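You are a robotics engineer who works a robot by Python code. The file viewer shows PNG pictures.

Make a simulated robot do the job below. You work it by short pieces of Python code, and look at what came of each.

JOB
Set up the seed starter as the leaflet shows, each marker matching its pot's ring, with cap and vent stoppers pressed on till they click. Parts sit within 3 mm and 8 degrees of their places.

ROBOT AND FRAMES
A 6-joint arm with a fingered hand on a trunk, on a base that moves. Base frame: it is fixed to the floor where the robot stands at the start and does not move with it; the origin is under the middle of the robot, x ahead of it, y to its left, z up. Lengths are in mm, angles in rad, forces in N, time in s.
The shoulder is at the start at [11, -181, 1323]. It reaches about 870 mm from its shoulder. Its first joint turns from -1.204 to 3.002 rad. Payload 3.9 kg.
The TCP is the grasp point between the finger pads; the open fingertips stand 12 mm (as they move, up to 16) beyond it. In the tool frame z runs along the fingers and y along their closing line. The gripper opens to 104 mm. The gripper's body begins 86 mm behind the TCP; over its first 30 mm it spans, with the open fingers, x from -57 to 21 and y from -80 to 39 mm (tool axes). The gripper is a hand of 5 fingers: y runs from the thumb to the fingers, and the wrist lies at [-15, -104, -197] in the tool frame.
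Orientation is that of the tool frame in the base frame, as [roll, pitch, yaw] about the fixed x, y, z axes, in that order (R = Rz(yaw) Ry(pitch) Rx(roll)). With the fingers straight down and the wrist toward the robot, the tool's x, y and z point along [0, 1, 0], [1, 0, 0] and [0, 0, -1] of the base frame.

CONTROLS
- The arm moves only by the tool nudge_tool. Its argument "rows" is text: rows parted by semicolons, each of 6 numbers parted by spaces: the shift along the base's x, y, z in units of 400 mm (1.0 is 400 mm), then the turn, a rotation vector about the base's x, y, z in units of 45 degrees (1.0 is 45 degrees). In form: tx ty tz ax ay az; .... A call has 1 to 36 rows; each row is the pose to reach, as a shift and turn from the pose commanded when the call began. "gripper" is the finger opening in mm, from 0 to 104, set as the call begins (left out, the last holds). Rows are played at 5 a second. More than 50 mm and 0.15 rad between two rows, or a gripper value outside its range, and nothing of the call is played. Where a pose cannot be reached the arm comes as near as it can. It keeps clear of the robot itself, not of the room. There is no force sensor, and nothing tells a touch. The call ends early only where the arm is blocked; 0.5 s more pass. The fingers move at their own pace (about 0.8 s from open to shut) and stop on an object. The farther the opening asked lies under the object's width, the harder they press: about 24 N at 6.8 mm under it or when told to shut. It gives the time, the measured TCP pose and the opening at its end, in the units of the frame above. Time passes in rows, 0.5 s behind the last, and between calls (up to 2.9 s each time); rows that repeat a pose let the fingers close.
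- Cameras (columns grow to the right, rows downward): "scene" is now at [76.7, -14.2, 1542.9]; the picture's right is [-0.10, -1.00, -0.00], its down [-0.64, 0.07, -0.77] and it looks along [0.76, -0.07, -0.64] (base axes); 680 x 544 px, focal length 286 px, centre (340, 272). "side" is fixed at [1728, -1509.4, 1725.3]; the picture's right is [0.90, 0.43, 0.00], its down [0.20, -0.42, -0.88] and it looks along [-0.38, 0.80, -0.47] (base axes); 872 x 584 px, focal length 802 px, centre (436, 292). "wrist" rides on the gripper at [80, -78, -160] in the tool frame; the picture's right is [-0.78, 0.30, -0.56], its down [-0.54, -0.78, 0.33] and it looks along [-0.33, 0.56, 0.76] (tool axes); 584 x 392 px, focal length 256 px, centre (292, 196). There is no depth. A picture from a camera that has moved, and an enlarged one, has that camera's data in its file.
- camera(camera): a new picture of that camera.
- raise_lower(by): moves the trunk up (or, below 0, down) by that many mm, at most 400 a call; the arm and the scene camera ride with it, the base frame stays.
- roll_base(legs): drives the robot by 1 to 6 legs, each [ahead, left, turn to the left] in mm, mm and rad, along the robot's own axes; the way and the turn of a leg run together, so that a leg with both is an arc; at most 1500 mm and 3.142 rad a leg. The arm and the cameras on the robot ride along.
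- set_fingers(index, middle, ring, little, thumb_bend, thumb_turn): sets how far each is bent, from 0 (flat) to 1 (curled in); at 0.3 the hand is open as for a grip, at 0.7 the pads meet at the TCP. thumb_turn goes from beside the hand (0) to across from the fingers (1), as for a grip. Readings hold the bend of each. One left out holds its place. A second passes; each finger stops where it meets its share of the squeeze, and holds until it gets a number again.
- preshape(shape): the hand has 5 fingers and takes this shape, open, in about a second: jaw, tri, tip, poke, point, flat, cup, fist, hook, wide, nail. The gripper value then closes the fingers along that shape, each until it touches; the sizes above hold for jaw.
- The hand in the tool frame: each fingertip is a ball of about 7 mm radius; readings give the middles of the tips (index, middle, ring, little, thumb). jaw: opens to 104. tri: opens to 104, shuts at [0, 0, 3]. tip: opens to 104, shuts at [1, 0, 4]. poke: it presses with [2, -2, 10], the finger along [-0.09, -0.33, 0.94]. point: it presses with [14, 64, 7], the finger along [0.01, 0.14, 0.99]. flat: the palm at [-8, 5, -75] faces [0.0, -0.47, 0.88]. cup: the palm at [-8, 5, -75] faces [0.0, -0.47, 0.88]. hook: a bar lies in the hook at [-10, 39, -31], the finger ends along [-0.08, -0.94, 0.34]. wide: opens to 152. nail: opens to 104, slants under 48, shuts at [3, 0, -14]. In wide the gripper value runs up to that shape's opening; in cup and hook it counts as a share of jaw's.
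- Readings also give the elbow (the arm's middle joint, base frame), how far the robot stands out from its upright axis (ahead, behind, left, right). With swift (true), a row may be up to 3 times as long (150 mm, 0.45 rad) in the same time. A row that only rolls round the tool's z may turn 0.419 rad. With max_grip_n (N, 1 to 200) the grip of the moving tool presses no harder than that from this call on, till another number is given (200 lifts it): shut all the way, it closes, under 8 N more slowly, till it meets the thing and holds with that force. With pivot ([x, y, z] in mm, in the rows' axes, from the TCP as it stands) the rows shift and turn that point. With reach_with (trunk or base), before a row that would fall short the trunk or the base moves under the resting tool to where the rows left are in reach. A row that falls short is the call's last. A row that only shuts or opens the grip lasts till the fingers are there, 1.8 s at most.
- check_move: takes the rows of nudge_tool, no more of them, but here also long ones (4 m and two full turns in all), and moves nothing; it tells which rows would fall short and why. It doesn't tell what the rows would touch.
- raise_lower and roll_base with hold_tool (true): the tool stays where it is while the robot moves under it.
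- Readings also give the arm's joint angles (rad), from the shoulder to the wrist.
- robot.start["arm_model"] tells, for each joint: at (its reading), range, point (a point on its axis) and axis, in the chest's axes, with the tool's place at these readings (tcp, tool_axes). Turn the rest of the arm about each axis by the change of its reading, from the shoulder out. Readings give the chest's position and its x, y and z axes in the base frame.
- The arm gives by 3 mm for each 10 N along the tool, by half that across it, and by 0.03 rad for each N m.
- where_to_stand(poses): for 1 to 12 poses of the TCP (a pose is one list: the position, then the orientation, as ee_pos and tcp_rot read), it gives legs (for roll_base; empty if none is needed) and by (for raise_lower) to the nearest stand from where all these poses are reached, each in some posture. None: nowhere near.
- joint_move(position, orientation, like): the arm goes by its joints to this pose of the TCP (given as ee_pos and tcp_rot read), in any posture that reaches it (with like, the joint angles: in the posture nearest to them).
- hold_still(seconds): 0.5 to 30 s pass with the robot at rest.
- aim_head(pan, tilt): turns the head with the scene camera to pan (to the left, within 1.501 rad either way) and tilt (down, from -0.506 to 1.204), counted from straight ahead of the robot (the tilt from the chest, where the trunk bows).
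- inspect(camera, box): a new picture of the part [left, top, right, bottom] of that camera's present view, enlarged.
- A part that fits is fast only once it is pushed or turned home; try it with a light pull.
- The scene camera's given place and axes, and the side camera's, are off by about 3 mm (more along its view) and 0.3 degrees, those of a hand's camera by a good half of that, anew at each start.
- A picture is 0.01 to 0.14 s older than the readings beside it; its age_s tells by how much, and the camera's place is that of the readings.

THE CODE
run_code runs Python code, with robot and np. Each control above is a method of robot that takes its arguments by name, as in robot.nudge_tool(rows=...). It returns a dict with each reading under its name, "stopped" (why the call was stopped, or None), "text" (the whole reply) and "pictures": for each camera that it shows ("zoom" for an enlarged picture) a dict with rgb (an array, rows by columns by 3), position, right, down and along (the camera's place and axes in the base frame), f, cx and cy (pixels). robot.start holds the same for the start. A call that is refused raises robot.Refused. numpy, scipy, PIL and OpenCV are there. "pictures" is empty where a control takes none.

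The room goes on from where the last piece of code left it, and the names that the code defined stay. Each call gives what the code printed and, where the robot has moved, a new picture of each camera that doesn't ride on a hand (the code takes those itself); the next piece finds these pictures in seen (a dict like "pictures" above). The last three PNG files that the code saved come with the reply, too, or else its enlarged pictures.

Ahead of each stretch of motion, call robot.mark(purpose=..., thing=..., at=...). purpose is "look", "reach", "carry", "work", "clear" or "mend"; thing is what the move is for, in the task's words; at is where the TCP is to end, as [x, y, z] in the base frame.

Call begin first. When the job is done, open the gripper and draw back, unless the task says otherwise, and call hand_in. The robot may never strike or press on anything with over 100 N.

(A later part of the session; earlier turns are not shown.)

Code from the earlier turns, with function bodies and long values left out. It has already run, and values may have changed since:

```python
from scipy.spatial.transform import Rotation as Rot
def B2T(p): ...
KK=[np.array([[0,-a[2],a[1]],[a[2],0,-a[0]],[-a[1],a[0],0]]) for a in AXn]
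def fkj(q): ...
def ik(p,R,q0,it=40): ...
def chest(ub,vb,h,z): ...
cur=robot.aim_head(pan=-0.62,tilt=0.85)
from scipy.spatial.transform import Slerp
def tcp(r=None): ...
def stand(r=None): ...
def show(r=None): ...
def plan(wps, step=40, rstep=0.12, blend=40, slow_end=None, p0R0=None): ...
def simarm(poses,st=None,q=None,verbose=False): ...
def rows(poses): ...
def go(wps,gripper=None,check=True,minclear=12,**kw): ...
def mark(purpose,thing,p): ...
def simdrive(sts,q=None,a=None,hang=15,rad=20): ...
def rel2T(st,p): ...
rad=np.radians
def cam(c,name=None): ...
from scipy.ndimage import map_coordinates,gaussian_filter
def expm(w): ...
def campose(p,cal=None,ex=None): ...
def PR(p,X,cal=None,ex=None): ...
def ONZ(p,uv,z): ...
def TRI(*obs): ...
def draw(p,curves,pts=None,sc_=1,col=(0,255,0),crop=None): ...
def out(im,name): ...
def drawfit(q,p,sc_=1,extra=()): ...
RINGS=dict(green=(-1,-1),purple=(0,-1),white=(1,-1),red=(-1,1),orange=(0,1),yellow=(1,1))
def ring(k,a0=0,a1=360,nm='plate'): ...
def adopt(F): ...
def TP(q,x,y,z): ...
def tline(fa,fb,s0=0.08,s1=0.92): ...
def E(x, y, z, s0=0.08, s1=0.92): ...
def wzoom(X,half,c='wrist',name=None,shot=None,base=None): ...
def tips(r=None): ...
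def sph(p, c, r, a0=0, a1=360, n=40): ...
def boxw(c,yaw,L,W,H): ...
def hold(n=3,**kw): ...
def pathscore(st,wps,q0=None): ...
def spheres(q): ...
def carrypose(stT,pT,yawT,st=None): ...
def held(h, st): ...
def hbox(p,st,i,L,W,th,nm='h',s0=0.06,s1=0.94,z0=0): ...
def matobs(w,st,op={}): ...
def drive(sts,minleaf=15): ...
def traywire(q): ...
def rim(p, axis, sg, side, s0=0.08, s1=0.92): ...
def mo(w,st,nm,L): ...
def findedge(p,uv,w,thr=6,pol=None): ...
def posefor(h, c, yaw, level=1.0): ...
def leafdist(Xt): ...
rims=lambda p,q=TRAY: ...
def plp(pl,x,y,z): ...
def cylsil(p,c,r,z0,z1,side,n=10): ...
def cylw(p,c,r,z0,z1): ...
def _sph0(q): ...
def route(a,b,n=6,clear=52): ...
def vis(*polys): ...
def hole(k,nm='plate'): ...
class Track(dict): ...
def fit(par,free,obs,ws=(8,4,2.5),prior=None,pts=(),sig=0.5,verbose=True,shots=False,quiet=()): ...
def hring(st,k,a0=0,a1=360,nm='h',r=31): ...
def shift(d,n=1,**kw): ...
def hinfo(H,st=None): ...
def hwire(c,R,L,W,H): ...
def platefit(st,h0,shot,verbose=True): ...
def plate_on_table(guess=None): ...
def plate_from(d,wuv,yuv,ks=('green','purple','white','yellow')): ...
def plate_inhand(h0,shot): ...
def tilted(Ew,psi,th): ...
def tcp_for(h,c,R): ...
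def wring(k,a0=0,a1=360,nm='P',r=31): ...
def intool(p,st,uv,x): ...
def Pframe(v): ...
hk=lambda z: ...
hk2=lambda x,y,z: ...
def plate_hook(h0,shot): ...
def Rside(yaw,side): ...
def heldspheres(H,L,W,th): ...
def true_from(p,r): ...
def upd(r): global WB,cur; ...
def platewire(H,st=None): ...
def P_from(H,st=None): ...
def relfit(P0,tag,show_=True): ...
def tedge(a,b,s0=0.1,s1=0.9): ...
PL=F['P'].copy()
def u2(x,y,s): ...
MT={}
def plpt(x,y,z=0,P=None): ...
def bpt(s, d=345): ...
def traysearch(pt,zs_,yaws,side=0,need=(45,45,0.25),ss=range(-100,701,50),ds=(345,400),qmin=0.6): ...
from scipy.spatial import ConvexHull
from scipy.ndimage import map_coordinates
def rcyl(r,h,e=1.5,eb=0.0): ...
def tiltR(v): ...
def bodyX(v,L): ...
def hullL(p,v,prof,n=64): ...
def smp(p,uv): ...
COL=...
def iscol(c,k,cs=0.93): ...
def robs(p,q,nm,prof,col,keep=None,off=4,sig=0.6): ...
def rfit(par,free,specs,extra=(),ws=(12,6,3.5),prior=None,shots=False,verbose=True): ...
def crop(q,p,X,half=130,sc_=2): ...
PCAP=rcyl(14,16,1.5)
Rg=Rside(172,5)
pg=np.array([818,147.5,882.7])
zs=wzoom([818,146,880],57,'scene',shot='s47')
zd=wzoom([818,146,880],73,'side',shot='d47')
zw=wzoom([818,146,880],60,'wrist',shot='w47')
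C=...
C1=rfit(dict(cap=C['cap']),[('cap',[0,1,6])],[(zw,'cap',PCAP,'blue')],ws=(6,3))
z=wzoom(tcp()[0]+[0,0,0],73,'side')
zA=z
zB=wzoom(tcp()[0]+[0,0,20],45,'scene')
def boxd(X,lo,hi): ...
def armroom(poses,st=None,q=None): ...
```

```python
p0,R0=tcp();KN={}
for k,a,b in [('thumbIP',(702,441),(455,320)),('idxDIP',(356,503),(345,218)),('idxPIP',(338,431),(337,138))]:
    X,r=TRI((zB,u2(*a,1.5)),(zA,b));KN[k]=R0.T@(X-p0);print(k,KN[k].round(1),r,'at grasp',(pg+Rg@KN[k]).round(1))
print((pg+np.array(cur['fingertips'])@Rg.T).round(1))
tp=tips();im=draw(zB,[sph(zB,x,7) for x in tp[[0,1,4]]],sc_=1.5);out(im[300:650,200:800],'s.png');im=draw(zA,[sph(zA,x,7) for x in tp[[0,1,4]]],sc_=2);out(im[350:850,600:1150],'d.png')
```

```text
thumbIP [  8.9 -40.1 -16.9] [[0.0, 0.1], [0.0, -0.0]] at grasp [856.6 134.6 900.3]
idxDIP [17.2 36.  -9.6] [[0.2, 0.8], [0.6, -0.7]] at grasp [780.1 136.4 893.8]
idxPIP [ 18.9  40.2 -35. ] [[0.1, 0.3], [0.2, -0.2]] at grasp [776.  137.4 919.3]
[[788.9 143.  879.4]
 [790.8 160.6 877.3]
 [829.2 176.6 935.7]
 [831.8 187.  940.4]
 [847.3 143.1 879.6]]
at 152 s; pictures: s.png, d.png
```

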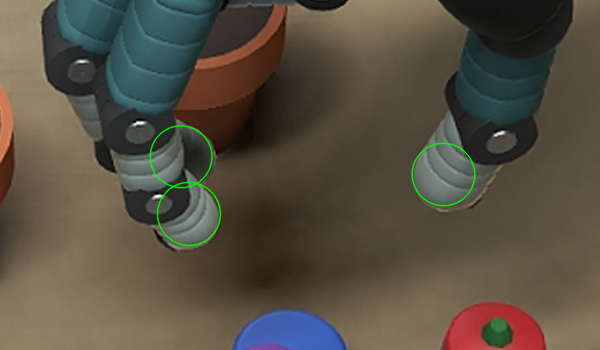

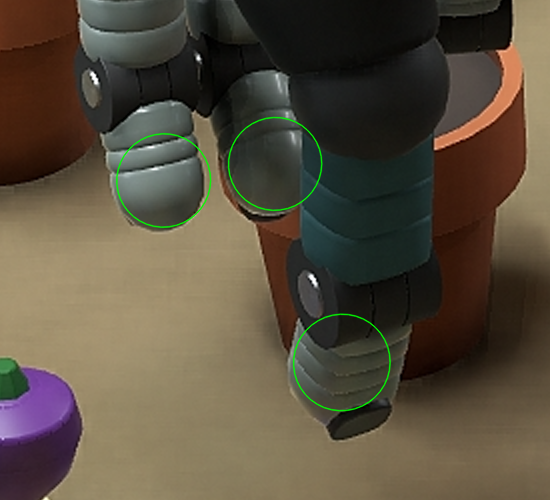

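```python
Rg=Rside(172,3.5);cc=C1['cap'][:3];pg=np.array([cc[0],cc[1]+0.8,882.3])-Rg[:,1]*0.6
go([(pg+[0,1.5,25],Rg),(pg,Rg)],step=18,blend=8,slow_end=5)
zw=wzoom(cc,70,'wrist');C2=rfit(dict(cap=C1['cap']),[('cap',[0,1])],[(zw,'cap',PCAP,'blue')],ws=(10,5,3));p,R=tcp();rel=R.T@(C2['cap'][:3]-p);print(rel)
if abs(rel[0])<2.5 and abs(rel[1]-0.6)<2.5:
    hold(3,gripper=12,max_grip_n=8)
    zw=wzoom(cc,70,'wrist');C3=rfit(dict(cap=C2['cap']),[('cap',[0,1])],[(zw,'cap',PCAP,'blue')],ws=(10,5,3));p,R=tcp();print(R.T@(C3['cap'][:3]-p));out(drawfit(C3,zw,sc_=1.5),'w.png')
else: out(drawfit(C2,zw,sc_=1.5),'w.png')
zB=wzoom(tcp()[0]+[0,0,10],40,'scene');out(zB['rgb'],'s.png')
```

```text
t 153.8 tcp [817.9 146.7 880.4] yaw 171.91 zaxis [-0.0102, -0.0607, -0.9981] grip 44.2 stand (669.4 -345.1 115.35 1322) q [-0.017, 0.796, 0.0, 1.792, 1.323, -1.311, -0.848]
cap [819.93 144.81 883.42   0.     0.    -0.18   0.32] +- [0.05, 0.07]
res [(22, 0.28)]
[ 1.75 -2.29 -2.92]
at 154 s; pictures: scene, side, w.png, s.png
```

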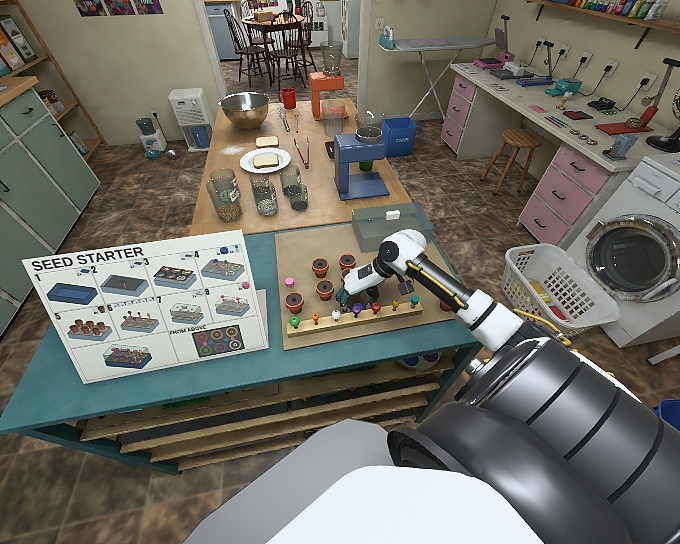

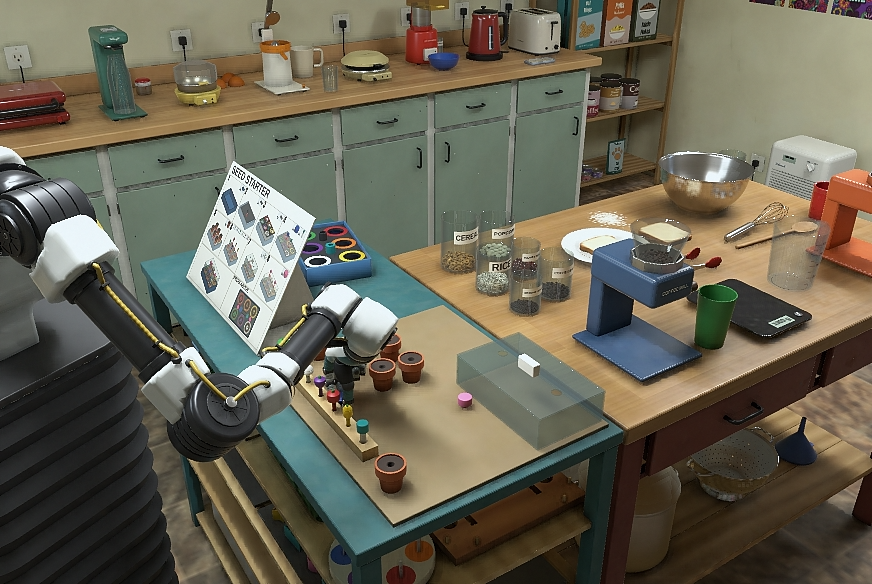

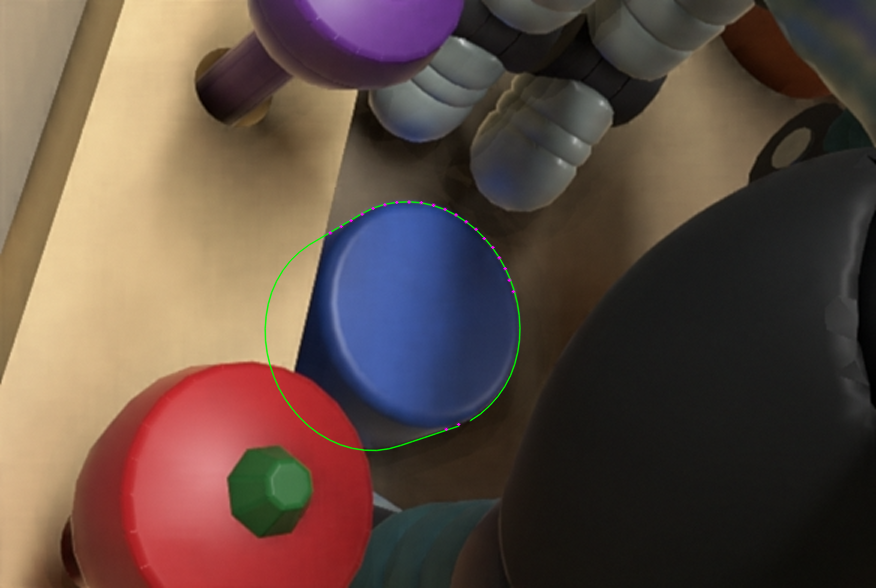

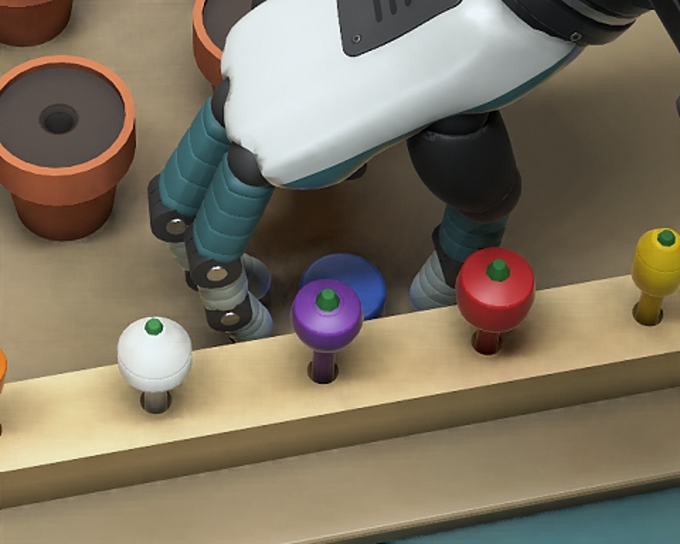

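```python
zs=wzoom([818,146,880],57,'scene');zd=wzoom([818,146,880],73,'side')
Ca=rfit(dict(cap=C1['cap']),[('cap',[0,1])],[(zs,'cap',PCAP,'blue',lambda L:L[:,2]>-4)],ws=(6,3))
COL['blue']=(55,85,165)
Cb=rfit(dict(cap=C2['cap']),[('cap',[0,1,2])],[(zw,'cap',PCAP,'blue')],ws=(6,3))
print('red tip by wrist',ONZ(zw,u2(290,488,1.5),931),MT['red'])
print('raw',B2T(cur['raw'][0]),'cam',tcp()[0]);wb=cam('wrist');print(tcp(true_from(wb,cur))[0],wb.get('age_s'))
tp=tips();out(draw(zB,[sph(zB,x,7) for x in tp[[0,1,4]]]+[[x] for x in [tcp()[0]+tcp()[1]@v for v in KN.values()]],sc_=2)[300:800,300:1200],'s.png')
```

```text
cap [817.46 147.13 883.42   0.     0.    -0.18   0.32] +- [0.1, 0.35]
res [(9, 0.34)]
cap [819.29 145.45 882.12   0.     0.    -0.18   0.32] +- [0.3, 0.33, 0.6]
res [(29, 0.15)]
red tip by wrist [857.53 113.4  931.  ] [855.57 115.25 930.78]
raw [817.07 147.55 882.6 ] cam [817.88 146.68 880.41]
[817.88 146.68 880.41] 0.11
at 154 s; pictures: s.png
```

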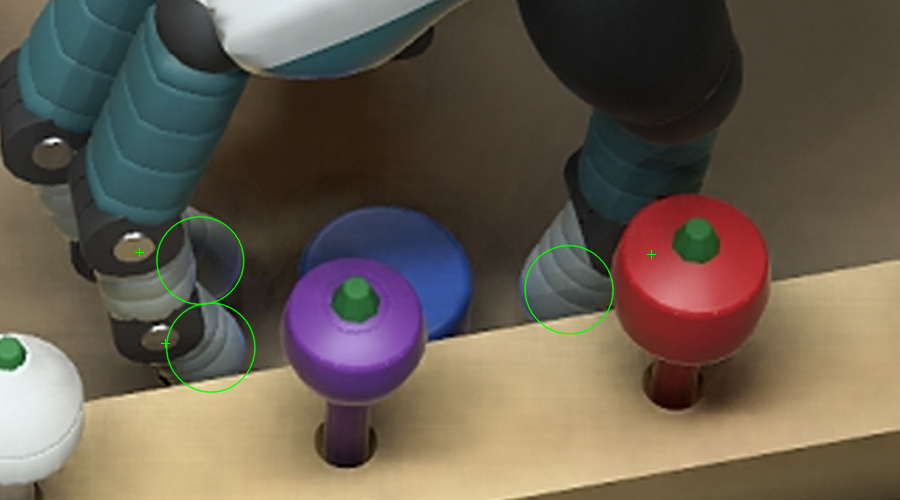

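```python
hold(3,gripper=12,max_grip_n=8)
def inhand(v0,prof,col,half=60,free=(0,1,2),name='w.png',prior=None,keep=None,ws=(14,7,3.5)):
    # v0: guess in table frame ; returns fit and position in tool frame
    z=wzoom(np.array(v0[:3])-[0,0,5],half,'wrist',base=WB)
    q=rfit(dict(o=np.array(v0,float)),[('o',list(free))],[(z,'o',prof,col,keep)],ws=ws,prior=prior,verbose=False);p,R=tcp();rel=R.T@(q['o'][:3]-p)
    print('  in hand',rel.round(2),'tilt',q['o'][3:5].round(1),'sd',q['_sd']['o'],q['_res']);q['rel']=rel;q['z']=z
    if name:out(drawfit(q,z),name)
    return q
v=Cb['cap'].copy();K1=inhand(v,PCAP,'blue',name='w1.png')
p,R=tcp();mark('carry','blue cap',plpt(-40,0,25))
go([(p+[0,2,12],R),(p+[0,8,70],R)],step=18,blend=8,slow_end=18)
v[:3]=tcp()[0]+tcp()[1]@K1['rel'];K2=inhand(v,PCAP,'blue',name='w2.png');print(cur['fingertips'],cur['bend'])
z=wzoom(tcp()[0],35,'scene');out(z['rgb'],'s.png')
```

```text
t 155.5 tcp [818.2 146.8 882.4] yaw 171.87 zaxis [-0.0105, -0.0593, -0.9982] grip 23.8 stand (669.4 -345.1 115.35 1322) q [-0.021, 0.799, 0.0, 1.796, 1.325, -1.307, -0.848]
   tips [[9.1, 16.8, 3.7], [-8.8, 17.0, 3.7], [0.0, -19.3, 1.8]] [0.62, 0.63, 1.0, 1.0, 0.6, 1.0]
  in hand [ 2.58 -1.35 -3.25] tilt [0. 0.] sd [0.26, 0.28, 0.51] [(28, 0.25)]
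t 156.9 tcp [815.7 154.5 953.3] yaw 171.96 zaxis [-0.0113, -0.0608, -0.9981] grip 23.8 stand (669.4 -345.1 115.35 1322) q [0.009, 0.969, 0.0, 1.913, 1.456, -1.306, -0.705]
  in hand [ 1.97 -0.59 -2.  ] tilt [0. 0.] sd [0.17, 0.16, 0.35] [(40, 0.18)]
[[9.1, 16.8, 3.7], [-8.8, 17.0, 3.7], [-24.4, -3.7, -64.6], [-37.0, -5.6, -70.7], [0.0, -19.3, 1.8]] [0.62, 0.63, 1.0, 1.0, 0.6, 1.0]
at 157 s; pictures: scene, side, w1.png, w2.png, s.png
```

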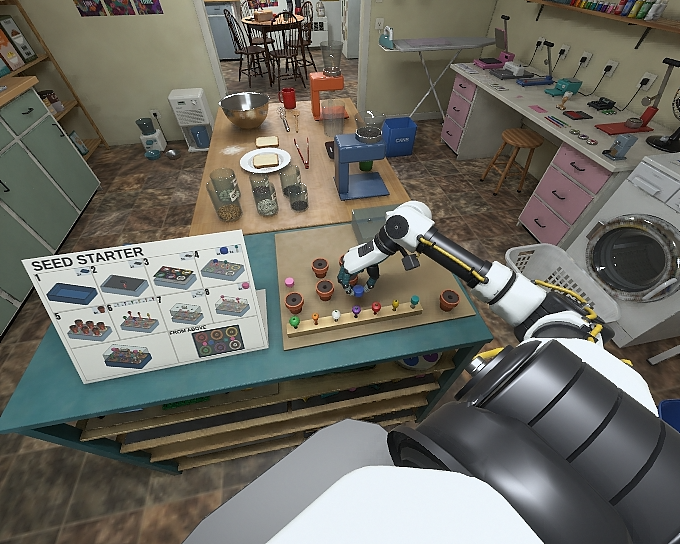

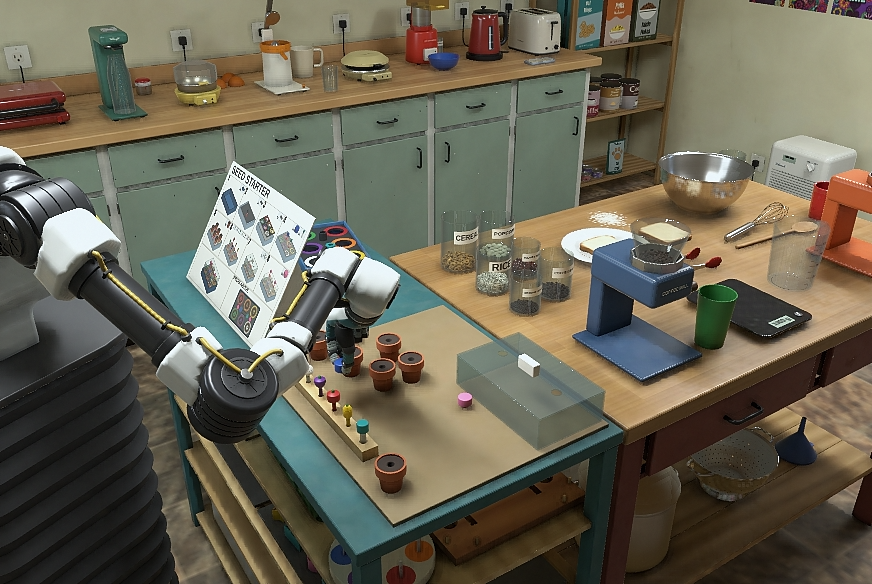

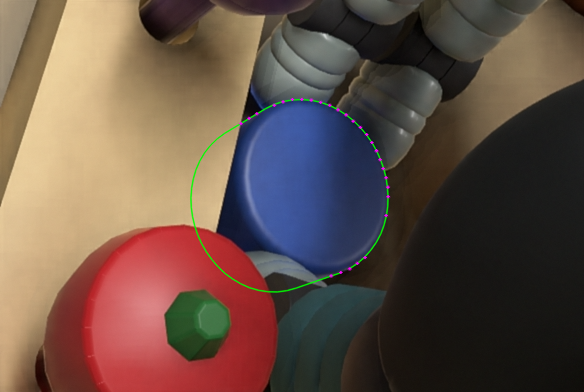

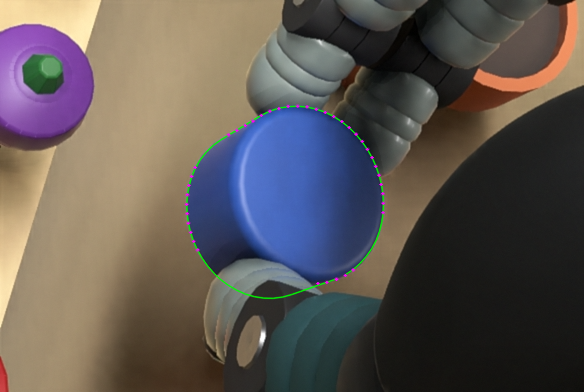

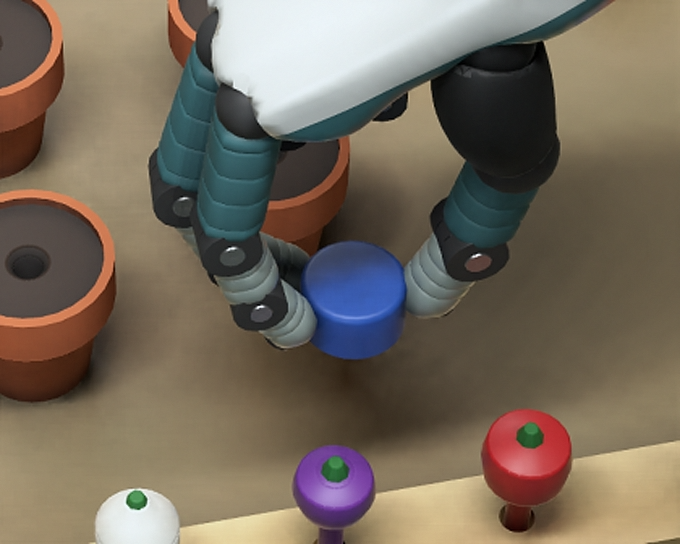

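```python
zs=wzoom(K2['o'][:3],57,'scene',shot='s50');zd=wzoom(K2['o'][:3],73,'side',shot='d50');zw=wzoom(K2['o'][:3],60,'wrist',shot='w50')
C=rfit(dict(cap=K2['o']),['cap'],[(zw,'cap',PCAP,'blue'),(zs,'cap',PCAP,'blue'),(zd,'cap',PCAP,'blue')],ws=(10,5,3),shots=True)
def plantrip(st_to,rel,yawrel,side,via=(),n=6,z=1176,step=42):
    st=stand();pc=rel2T(st,[rel[0],rel[1],z]);Rc=Rside(np.degrees(st[2])+yawrel,side)
    wps=[(np.array(p,float),R if R is not None else Slerp([0,1],Rot.from_matrix(np.array([tcp()[1],Rc])))(f).as_matrix()) for p,R,f in via]+[(pc,Rc)]
    poses=plan(wps,step=step,rstep=0.135);o=simarm(poses)
    if o is None:return None
    sts=route(st,st_to,n);legs,m=simdrive(sts,q=o[1],hang=30);print('rows',len(poses),'arm',o[0].round(2),'drive',m,'len',round(np.linalg.norm(np.array(legs)[:,:2],axis=1).sum()),'arrive over',rel2T(st_to,[rel[0],rel[1],z]).round())
    return dict(wps=wps,sts=sts,ok=o[0][0]>25 and m[0]>30 and m[1]>18 and o[0][2]>0.01,step=step)
def dotrip(T,**kw):
    assert T['ok'];go(T['wps'],step=T['step'],rstep=0.135,**kw);drive(T['sts'])
ST_N=(-293,-182,rad(90))
T=plantrip(ST_N,(560,-440),-25,3.5,via=[(tcp()[0]+[0,15,60],None,0.12)],n=4)
```

```text
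cap [816.46 152.42 955.82  -0.69   0.39  -0.24   0.34] +- [0.49, 0.62, 0.92, 0.77, 0.79, 0.09, 0.22]
res [(41, 0.12), (42, 0.18), (33, 0.09)]
Traceback (most recent call last):
  File "code109", line 6, in plantrip
    poses=plan(wps,step=step,rstep=0.135);o=simarm(poses)
                                            ~~~~~~^^^^^^^
  File "code14", line 39, in simarm
    q,ok=ik(Rc.T@(p-c),Rc.T@R,q,60)
         ~~^^^^^^^^^^^^^^^^^^^^^^^^
  File "code6", line 26, in ik
    t,Rt,pts,axs=fkj(q)
                 ~~~^^^
  File "code6", line 16, in fkj
    d=q[i]-AT[i];Ri=I3+np.sin(d)*KK[i]+(1-np.cos(d))*K2[i]
                                                     ~~^^^
KeyError: 0
at 157 s; pictures: 550_zoom.png, 552_zoom.png, 554_zoom.png
```

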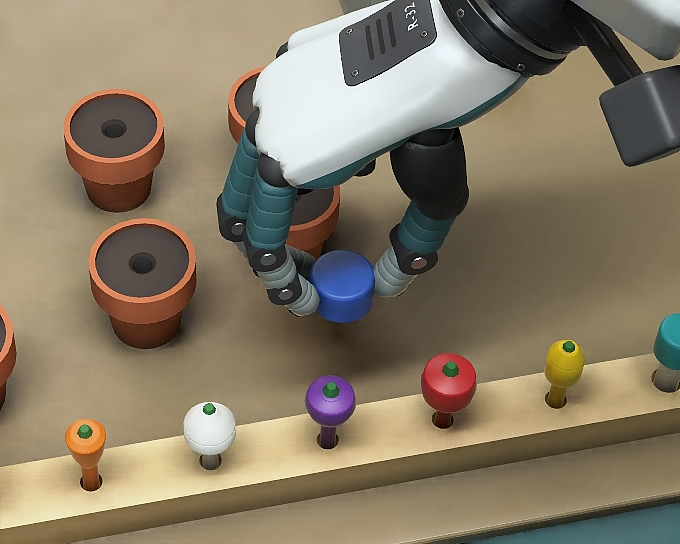

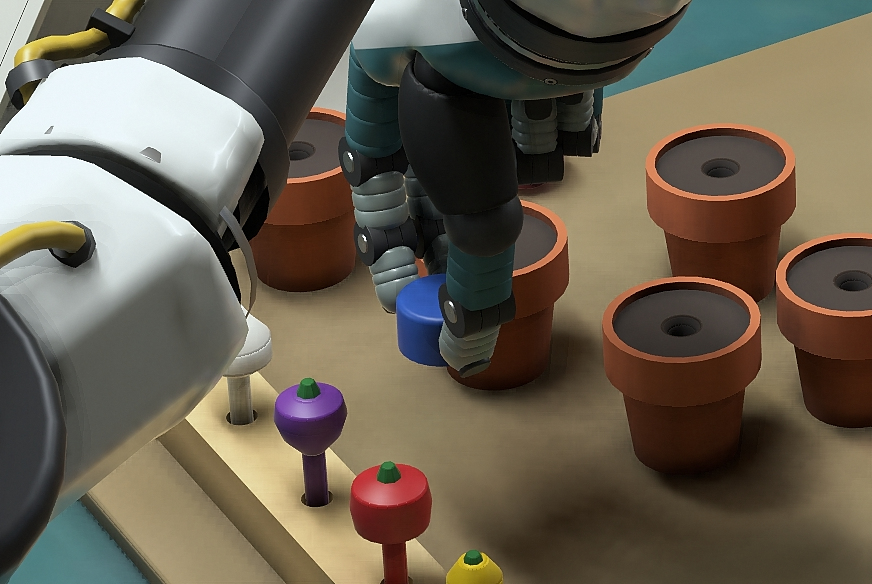

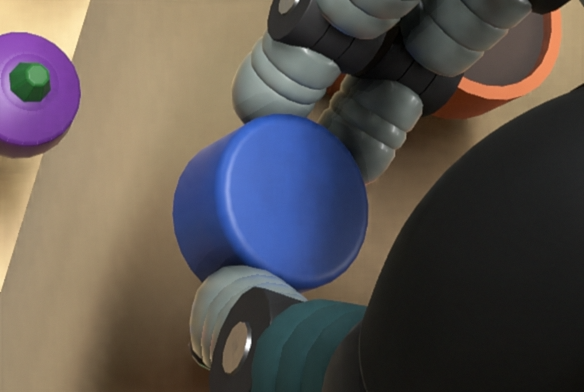

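```python
CAPH=K2;K2=[k@k for k in KK]
import types,dis
def gl(code):
    s={i.argval for i in dis.get_instructions(code) if i.opname=='LOAD_GLOBAL'}
    for c_ in code.co_consts:
        if isinstance(c_,types.CodeType):s|=gl(c_)
    return s
used=set()
for n_,f_ in list(globals().items()):
    if isinstance(f_,types.FunctionType) and f_.__code__.co_filename.startswith('code'):used|=gl(f_.__code__)
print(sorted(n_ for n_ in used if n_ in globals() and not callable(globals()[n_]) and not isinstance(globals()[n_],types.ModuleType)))
t_,R_,_,_=fkj(np.array(cur['joint angles']));c_,Rc_=chest(*stand());print(c_+Rc_@t_,tcp()[0])
T=plantrip(ST_N,(560,-440),-25,3.5,via=[(tcp()[0]+[0,15,60],None,0.12)],n=4)
```

```text
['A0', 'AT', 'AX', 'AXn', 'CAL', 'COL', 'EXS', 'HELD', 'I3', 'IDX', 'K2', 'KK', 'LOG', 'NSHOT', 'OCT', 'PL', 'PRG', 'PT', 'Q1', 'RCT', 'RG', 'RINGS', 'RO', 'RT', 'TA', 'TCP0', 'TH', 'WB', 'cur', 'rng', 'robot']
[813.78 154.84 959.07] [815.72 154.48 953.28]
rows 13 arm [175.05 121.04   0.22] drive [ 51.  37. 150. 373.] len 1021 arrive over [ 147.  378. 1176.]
at 157 s; pictures: none, as the robot has not moved
```

```python
dotrip(T)
v=CAPH['o'].copy();v[:3]=tcp()[0]+tcp()[1]@CAPH['rel'];CAPH=inhand(v,PCAP,'blue',name='w2.png')
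```

```text
t 160.7 tcp [ 829.4  349.  1174.2] yaw 90.48 zaxis [-0.065, -0.0002, -0.9979] grip 22.7 stand (669.4 -345.1 115.35 1322) q [0.846, 0.515, 0.0, 1.585, 0.305, -1.799, 0.34]
t 167.6 tcp [ 145.6  378.2 1175.7] yaw 65.49 zaxis [-0.0593, 0.0204, -0.998] grip 21.8 stand (-296.3 -183.4 89.92 1322) q [0.85, 0.513, 0.0, 1.581, 0.302, -1.805, 0.337]
clear [ 51.  43. 150. 373.] None
  in hand [ 1.69 -0.61 -1.89] tilt [0. 0.] sd [0.19, 0.1, 0.33] [(45, 0.3)]
at 168 s; pictures: scene, side, w2.png
```

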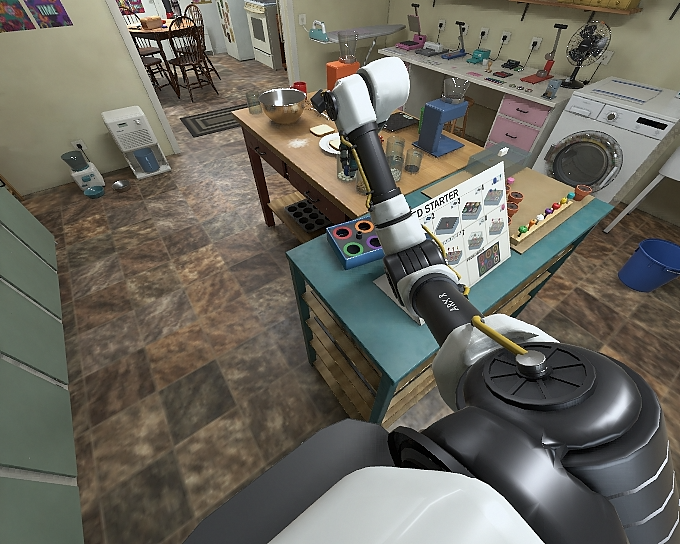

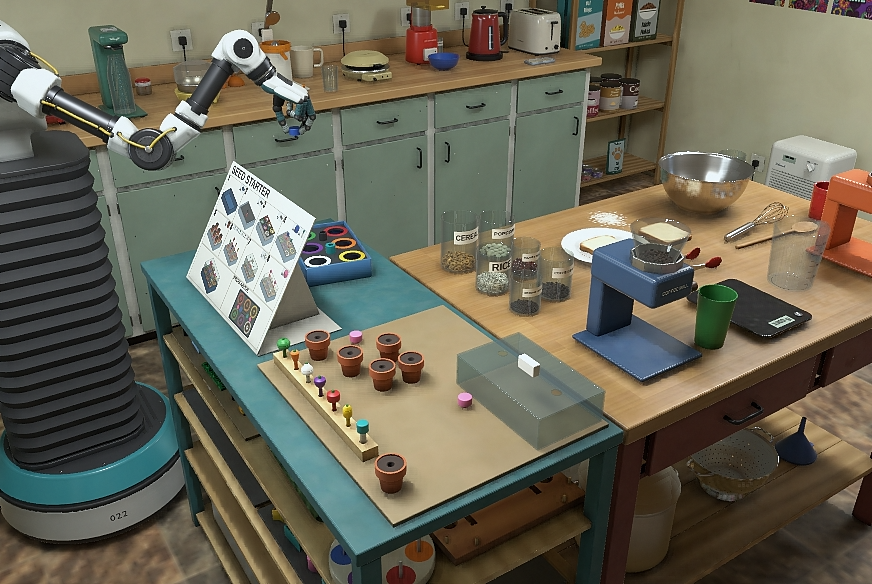

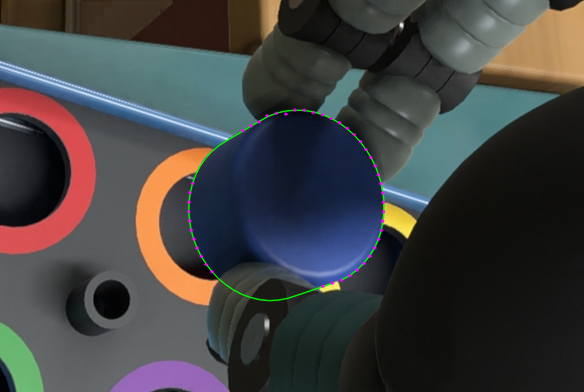

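```python
Rn=Rside(20,3.5);tgt=plpt(-40,0,20+12+16);pn=tgt-Rn@CAPH['rel']
wps=[(pn+[-12,0,120],Rside(27,3.5)),(pn,Rn)];print(simarm(plan(wps)))
go(wps,step=38,slow_end=8,minclear=30)
v[:3]=tcp()[0]+tcp()[1]@CAPH['rel'];CAPH=inhand(v,PCAP,'blue',name=None)
zs=wzoom(plpt(-40,0,10),57,'scene',shot='s51');zd=wzoom(plpt(-10,0,10),73,'side',shot='d51')
def plwire(p,P): return [wring(k)({'P':P}) for k in RINGS]+cylw(p,plpt(-40,0,0,P),10,P[2],P[2]+20)
out(draw(WB,plwire(WB,PL),sc_=2),'w.png');out(draw(zs,plwire(zs,PL)),'s.png');out(draw(zd,plwire(zd,PL)),'d.png')
```

```text
(array([72.82, 82.16,  0.24]), array([ 0.76,  0.33,  0.  ,  0.86, -0.29, -1.26,  1.09]))
t 170.4 tcp [206.7 404.  946.4] yaw 20.23 zaxis [-0.0225, 0.0548, -0.9982] grip 21.9 stand (-296.2 -183.4 89.92 1322) q [0.737, 0.333, 0.0, 0.923, -0.284, -1.299, 1.084]
  in hand [ 1.75 -0.48 -1.6 ] tilt [0. 0.] sd [0.21, 0.08, 0.34] [(50, 0.32)]
at 170 s; pictures: scene, side, w.png, s.png, d.png
```

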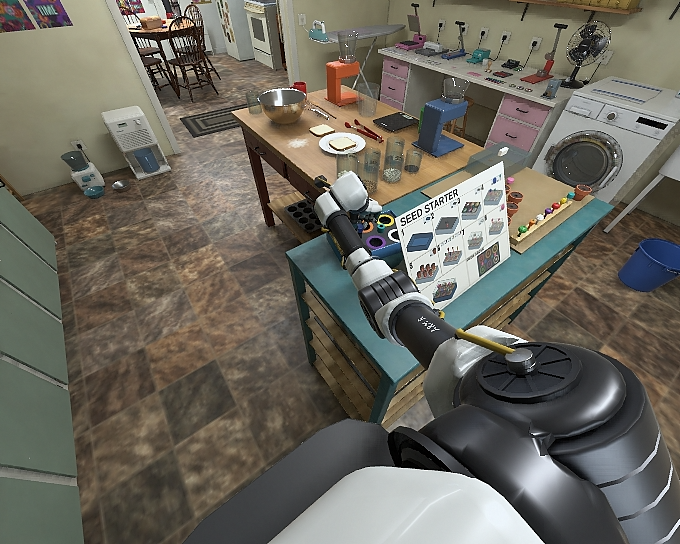

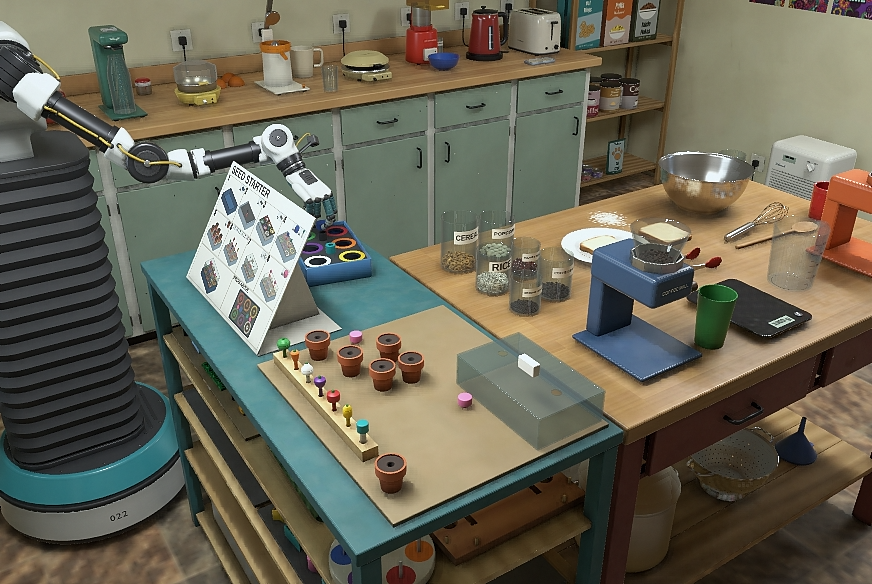

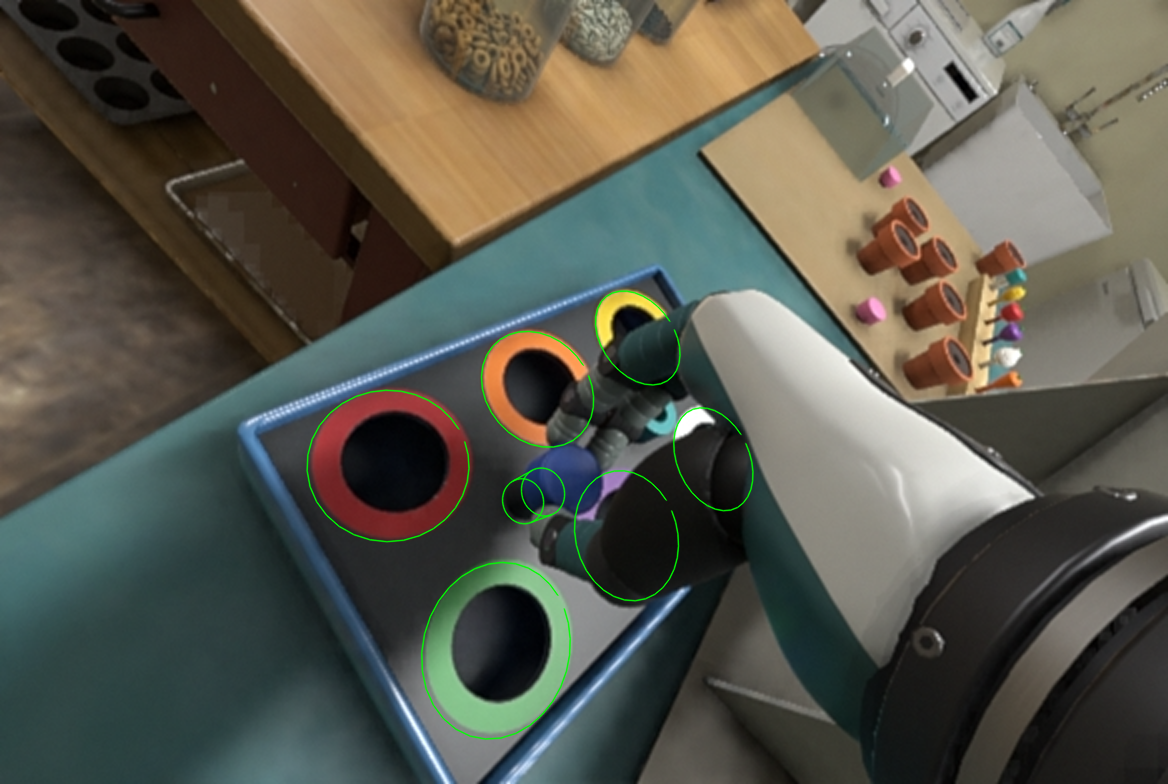

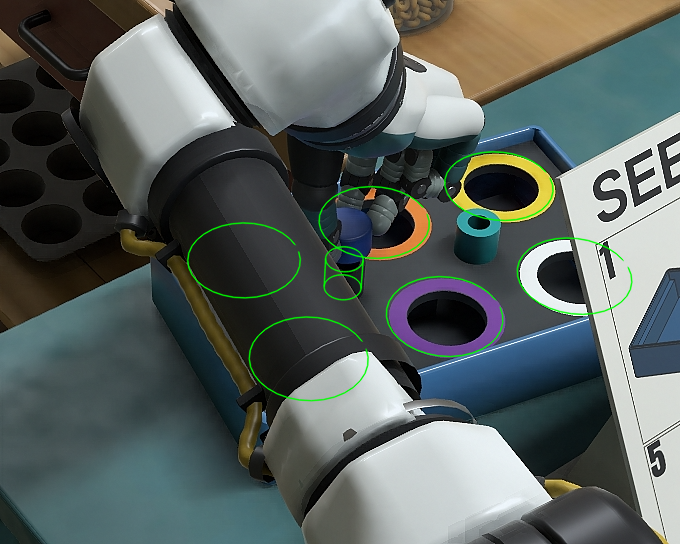

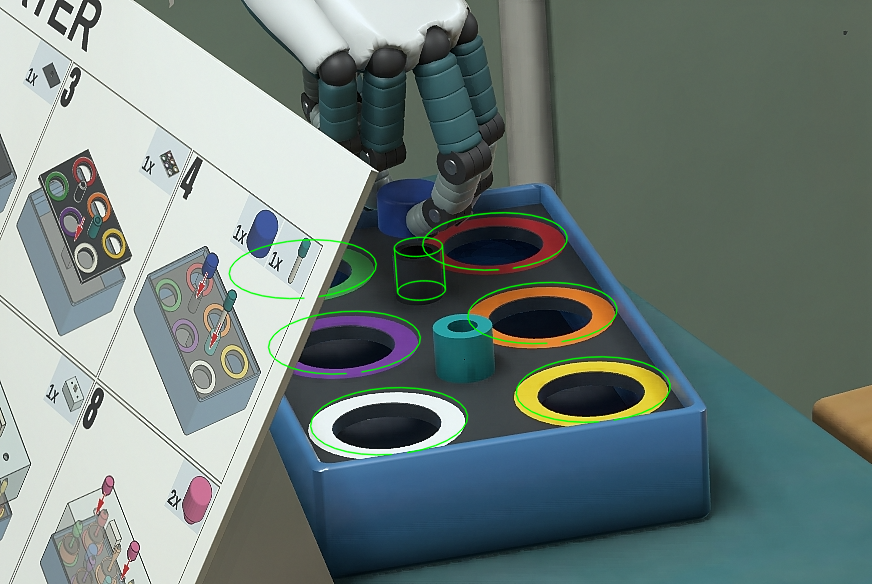

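```python
EXS=np.array([1.3,1.3,1.3,0.9,0.9,0.9])
def ishue(c,k,cs=0.88,mg=0.04):
    ch=(c+4)/(c+4).sum(1,keepdims=True)-1/3;mag=np.linalg.norm(ch,axis=1)
    if COL[k] is None:return (mag<0.035)&(c.mean(1)>130)
    r=np.array(COL[k],float);r=r/r.sum()-1/3;return (ch@r/np.linalg.norm(r)/np.maximum(mag,1e-6)>cs)&(mag>mg)
def isgrey(c):
    ch=(c+4)/(c+4).sum(1,keepdims=True)-1/3;return np.linalg.norm(ch,axis=1)<0.05
def ringobs(p,P,k,off=3.5):
    fn=wring(k);cen=PR(p,fn({'P':P})).mean(0)
    def mask(m):
        d=m-cen;d/=np.linalg.norm(d,axis=1,keepdims=True)+1e-9;a=smp(p,m-off*d);b=smp(p,m+off*d)
        return ishue(a,k)&isgrey(b)&((b.mean(1)<a.mean(1)-30) if k=='white' else True)
    return (p,fn,dict(mask=mask,thr=4))
def platepics(tag,P,wr=('red','green','orange'),X=None):
    X=plpt(0,0,10,P) if X is None else X;o=[];pics={}
    for k in wr:
        c=plpt(RINGS[k][0]*80,RINGS[k][1]*42,0,P);d=np.linalg.norm(c-campose(WB)[0]);uv=PR(WB,c)
        if not(0<uv[0]<584 and 0<uv[1]<392):continue
        z=wzoom(c,max(49,256*31/d*1.9),'wrist',shot='w'+tag,base=WB);o.append(ringobs(z,P,k));pics[k]=z
    for cm,hf in(('scene',57),('side',73)):
        z=wzoom(X,hf,cm,shot=cm+tag);pics[cm]=z;o+=[ringobs(z,P,k) for k in RINGS]
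    return pics,o
def align(tag,v,prof,col,tgt,free=(0,1,2,3,4),wr=('red','green','orange'),half=60,cams=('scene','side'),keep=None,tiltsd=3):
    global PL
    pics,o=platepics(tag,PL,wr,plpt(tgt[0],tgt[1],15));pics['wrist']=wzoom(np.array(v[:3])-[0,0,5],half,'wrist',shot='w'+tag,base=WB)
    pr={'P':(PL,[3,3,1.5,1,.1,.1]),'o':(np.array(v,float),[9,9,9,tiltsd,tiltsd,1,1])}
    q=fit(dict(P=PL),[('P',[0,1,2,3])],o,ws=(12,6),prior=pr,shots=True,verbose=False);q['o']=np.array(v,float)
    for k_ in list(q):
        if k_.startswith('ex_'):
            for p_ in pics.values():
                if 'ex_'+p_['shot']==k_:p_['ex']=q[k_]
    q=rfit(q,[('P',[0,1,2,3]),('o',list(free))],[(pics[c_],'o',prof,col,keep) for c_ in ('wrist',)+tuple(cams)],extra=o,ws=(10,5,3),prior=pr,shots=True,verbose=False)
    P=q['P'];e=q['o'][:3]-plpt(tgt[0],tgt[1],0,P);q['e']=e;q['pics']=None
    print('P',P[:4].round(2),'part-target',e.round(2),'tilt',q['o'][3:5].round(1),'sd',q['_sd']['o']);print('  part pts',q['_res'][:1+len(cams)],'rings',[r_[0] for r_ in q['_res'][1+len(cams):]],'ex',[q[k_].round(1).tolist() for k_ in q if k_.startswith('ex_')])
    q.pop('pics');q['_pics']=pics;q['_e']=q.pop('e')
    out(np.hstack([crop(q,pics[c_],q['o'][:3]-[0,0,12],hf,s_) for c_,hf,s_ in(('wrist',190,1),('scene',95,2),('side',95,2))]),'c.png');return q
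PL[2]=900.3
AL=align('52',CAPH['o'],PCAP,'blue',(-40,0))
```

```text
P [246.86 396.32 900.6  -12.02] part-target [-2.14  0.22 46.85] tilt [-0.6  0.5] sd [0.67, 0.7, 0.64, 0.48, 0.68]
  part pts [(52, 0.39), (38, 0.27), (36, 0.1)] rings [31, 28, 21, 0, 26, 16, 0, 16, 18, 11, 21, 22, 21, 23, 24] ex [[-0.7, -0.3, 0.5, 0.1, 0.5, -0.2], [0.2, 0.3, -0.1, -0.2, -0.2, -0.1], [0.3, 0.4, 0.1, 0.4, 0.3, 0.1]]
at 170 s; pictures: c.png
```

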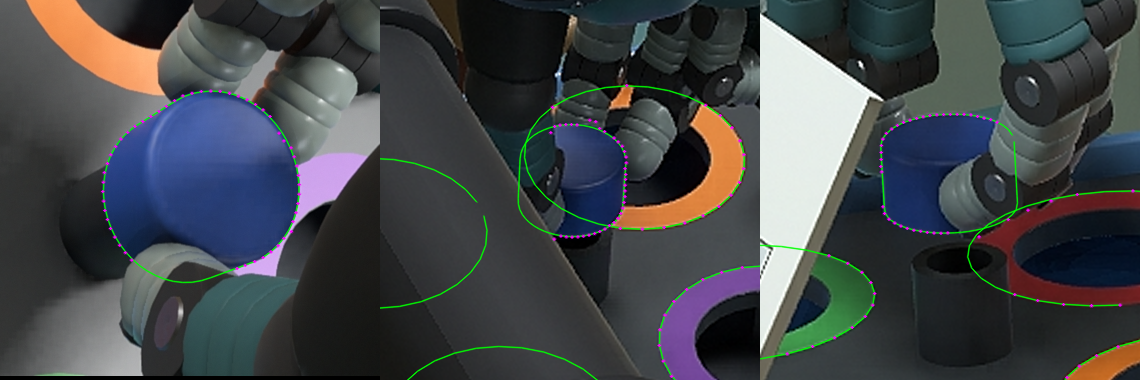

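```python
PL[[0,1,2,3]]=AL['P'][:4];e=AL['_e'];p,R=tcp()
go([(p+[-e[0],-e[1],-4],R),(p+[-e[0],-e[1],-9],R)],step=6,blend=2,slow_end=3)
v=AL['o'].copy();v[:3]=tcp()[0]+tcp()[1]@CAPH['rel'];AL=align('53',v,PCAP,'blue',(-40,0))
```

```text
t 171.4 tcp [207.1 403.5 936.2] yaw 20.31 zaxis [-0.0227, 0.0552, -0.9982] grip 22.2 stand (-296.2 -183.4 89.92 1322) q [0.738, 0.332, 0.0, 0.89, -0.288, -1.269, 1.093]
P [246.09 395.88 899.77 -11.97] part-target [-0.38  0.33 38.34] tilt [-0.1  0.1] sd [0.67, 0.7, 0.65, 0.48, 0.69]
  part pts [(50, 0.37), (36, 0.24), (39, 0.19)] rings [31, 26, 20, 0, 26, 16, 0, 11, 17, 11, 21, 22, 16, 23, 24] ex [[-0.6, 0.1, 0.8, 0.6, -0.3, -0.5], [-0.4, 0.1, 0.0, -0.1, 0.2, -0.0], [-0.0, 0.1, -0.3, 0.3, 0.3, 0.2]]
at 171 s; pictures: scene, side, c.png
```

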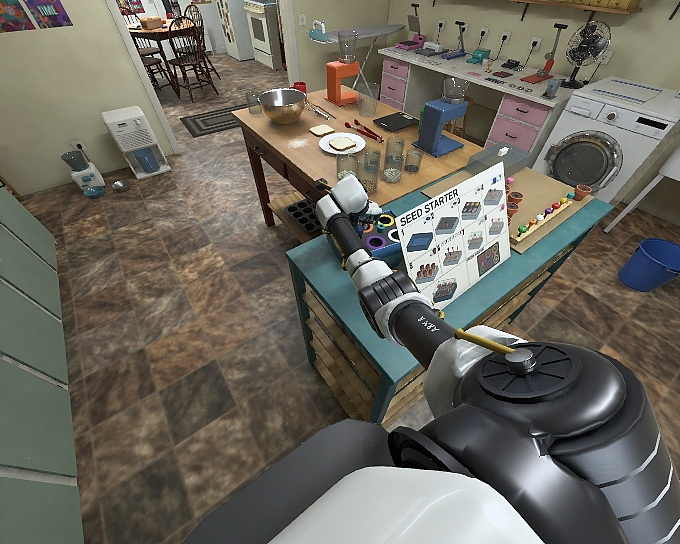

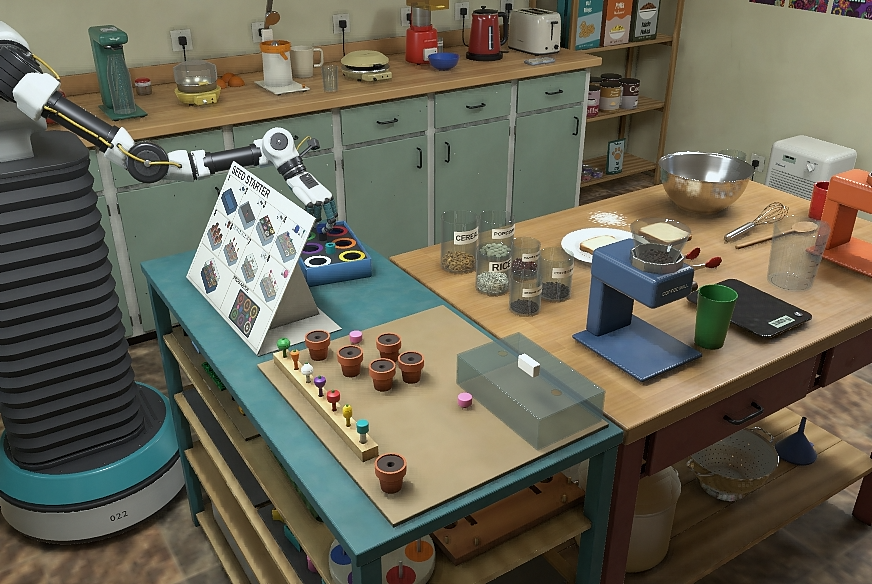

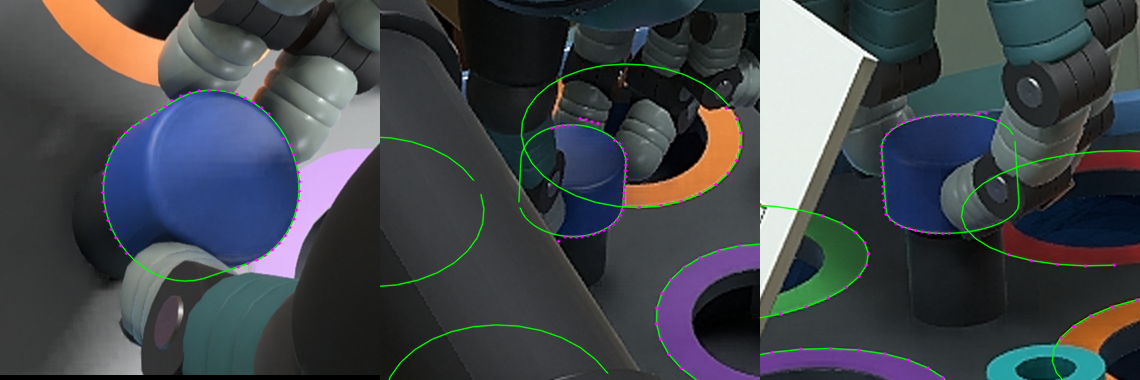

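```python
e=AL['_e'];p,R=tcp();p0=p+[-e[0],-e[1],0]
upd(robot.nudge_tool(rows=rows([(p0+[0,0,-z_],R) for z_ in (1.5,4,7,10,13,15.5)])));show();print(cur['fingertips'])
v=AL['o'].copy();v[2]-=14;AL=align('54',v,PCAP,'blue',(-40,0));p,R=tcp();print('in hand',R.T@(AL['o'][:3]-p))
```

```text
t 172.8 tcp [209.4 403.4 926.6] yaw 20.25 zaxis [-0.0204, 0.0597, -0.998] grip 22.3 stand (-296.3 -183.5 89.92 1323) q [0.738, 0.33, 0.0, 0.848, -0.295, -1.225, 1.108]
[[8.2, 16.7, 2.1], [-9.1, 15.8, 2.8], [-24.4, -3.7, -64.6], [-37.0, -5.6, -70.7], [0.8, -19.6, 3.4]]
P [246.94 396.01 900.44 -12.02] part-target [-0.14 -0.35 28.44] tilt [0.9 0.5] sd [0.67, 0.7, 0.65, 0.49, 0.79]
  part pts [(52, 0.49), (36, 0.19), (29, 0.16)] rings [31, 25, 20, 0, 26, 16, 0, 8, 17, 11, 21, 22, 15, 23, 24] ex [[-1.0, -0.4, -0.1, -0.1, 0.2, -0.4], [0.1, 0.2, 0.2, 0.2, -0.2, -0.0], [0.1, 0.4, 0.1, 0.2, 0.3, 0.1]]
in hand [ 1.25 -1.44 -2.22]
at 173 s; pictures: scene, side, c.png
```

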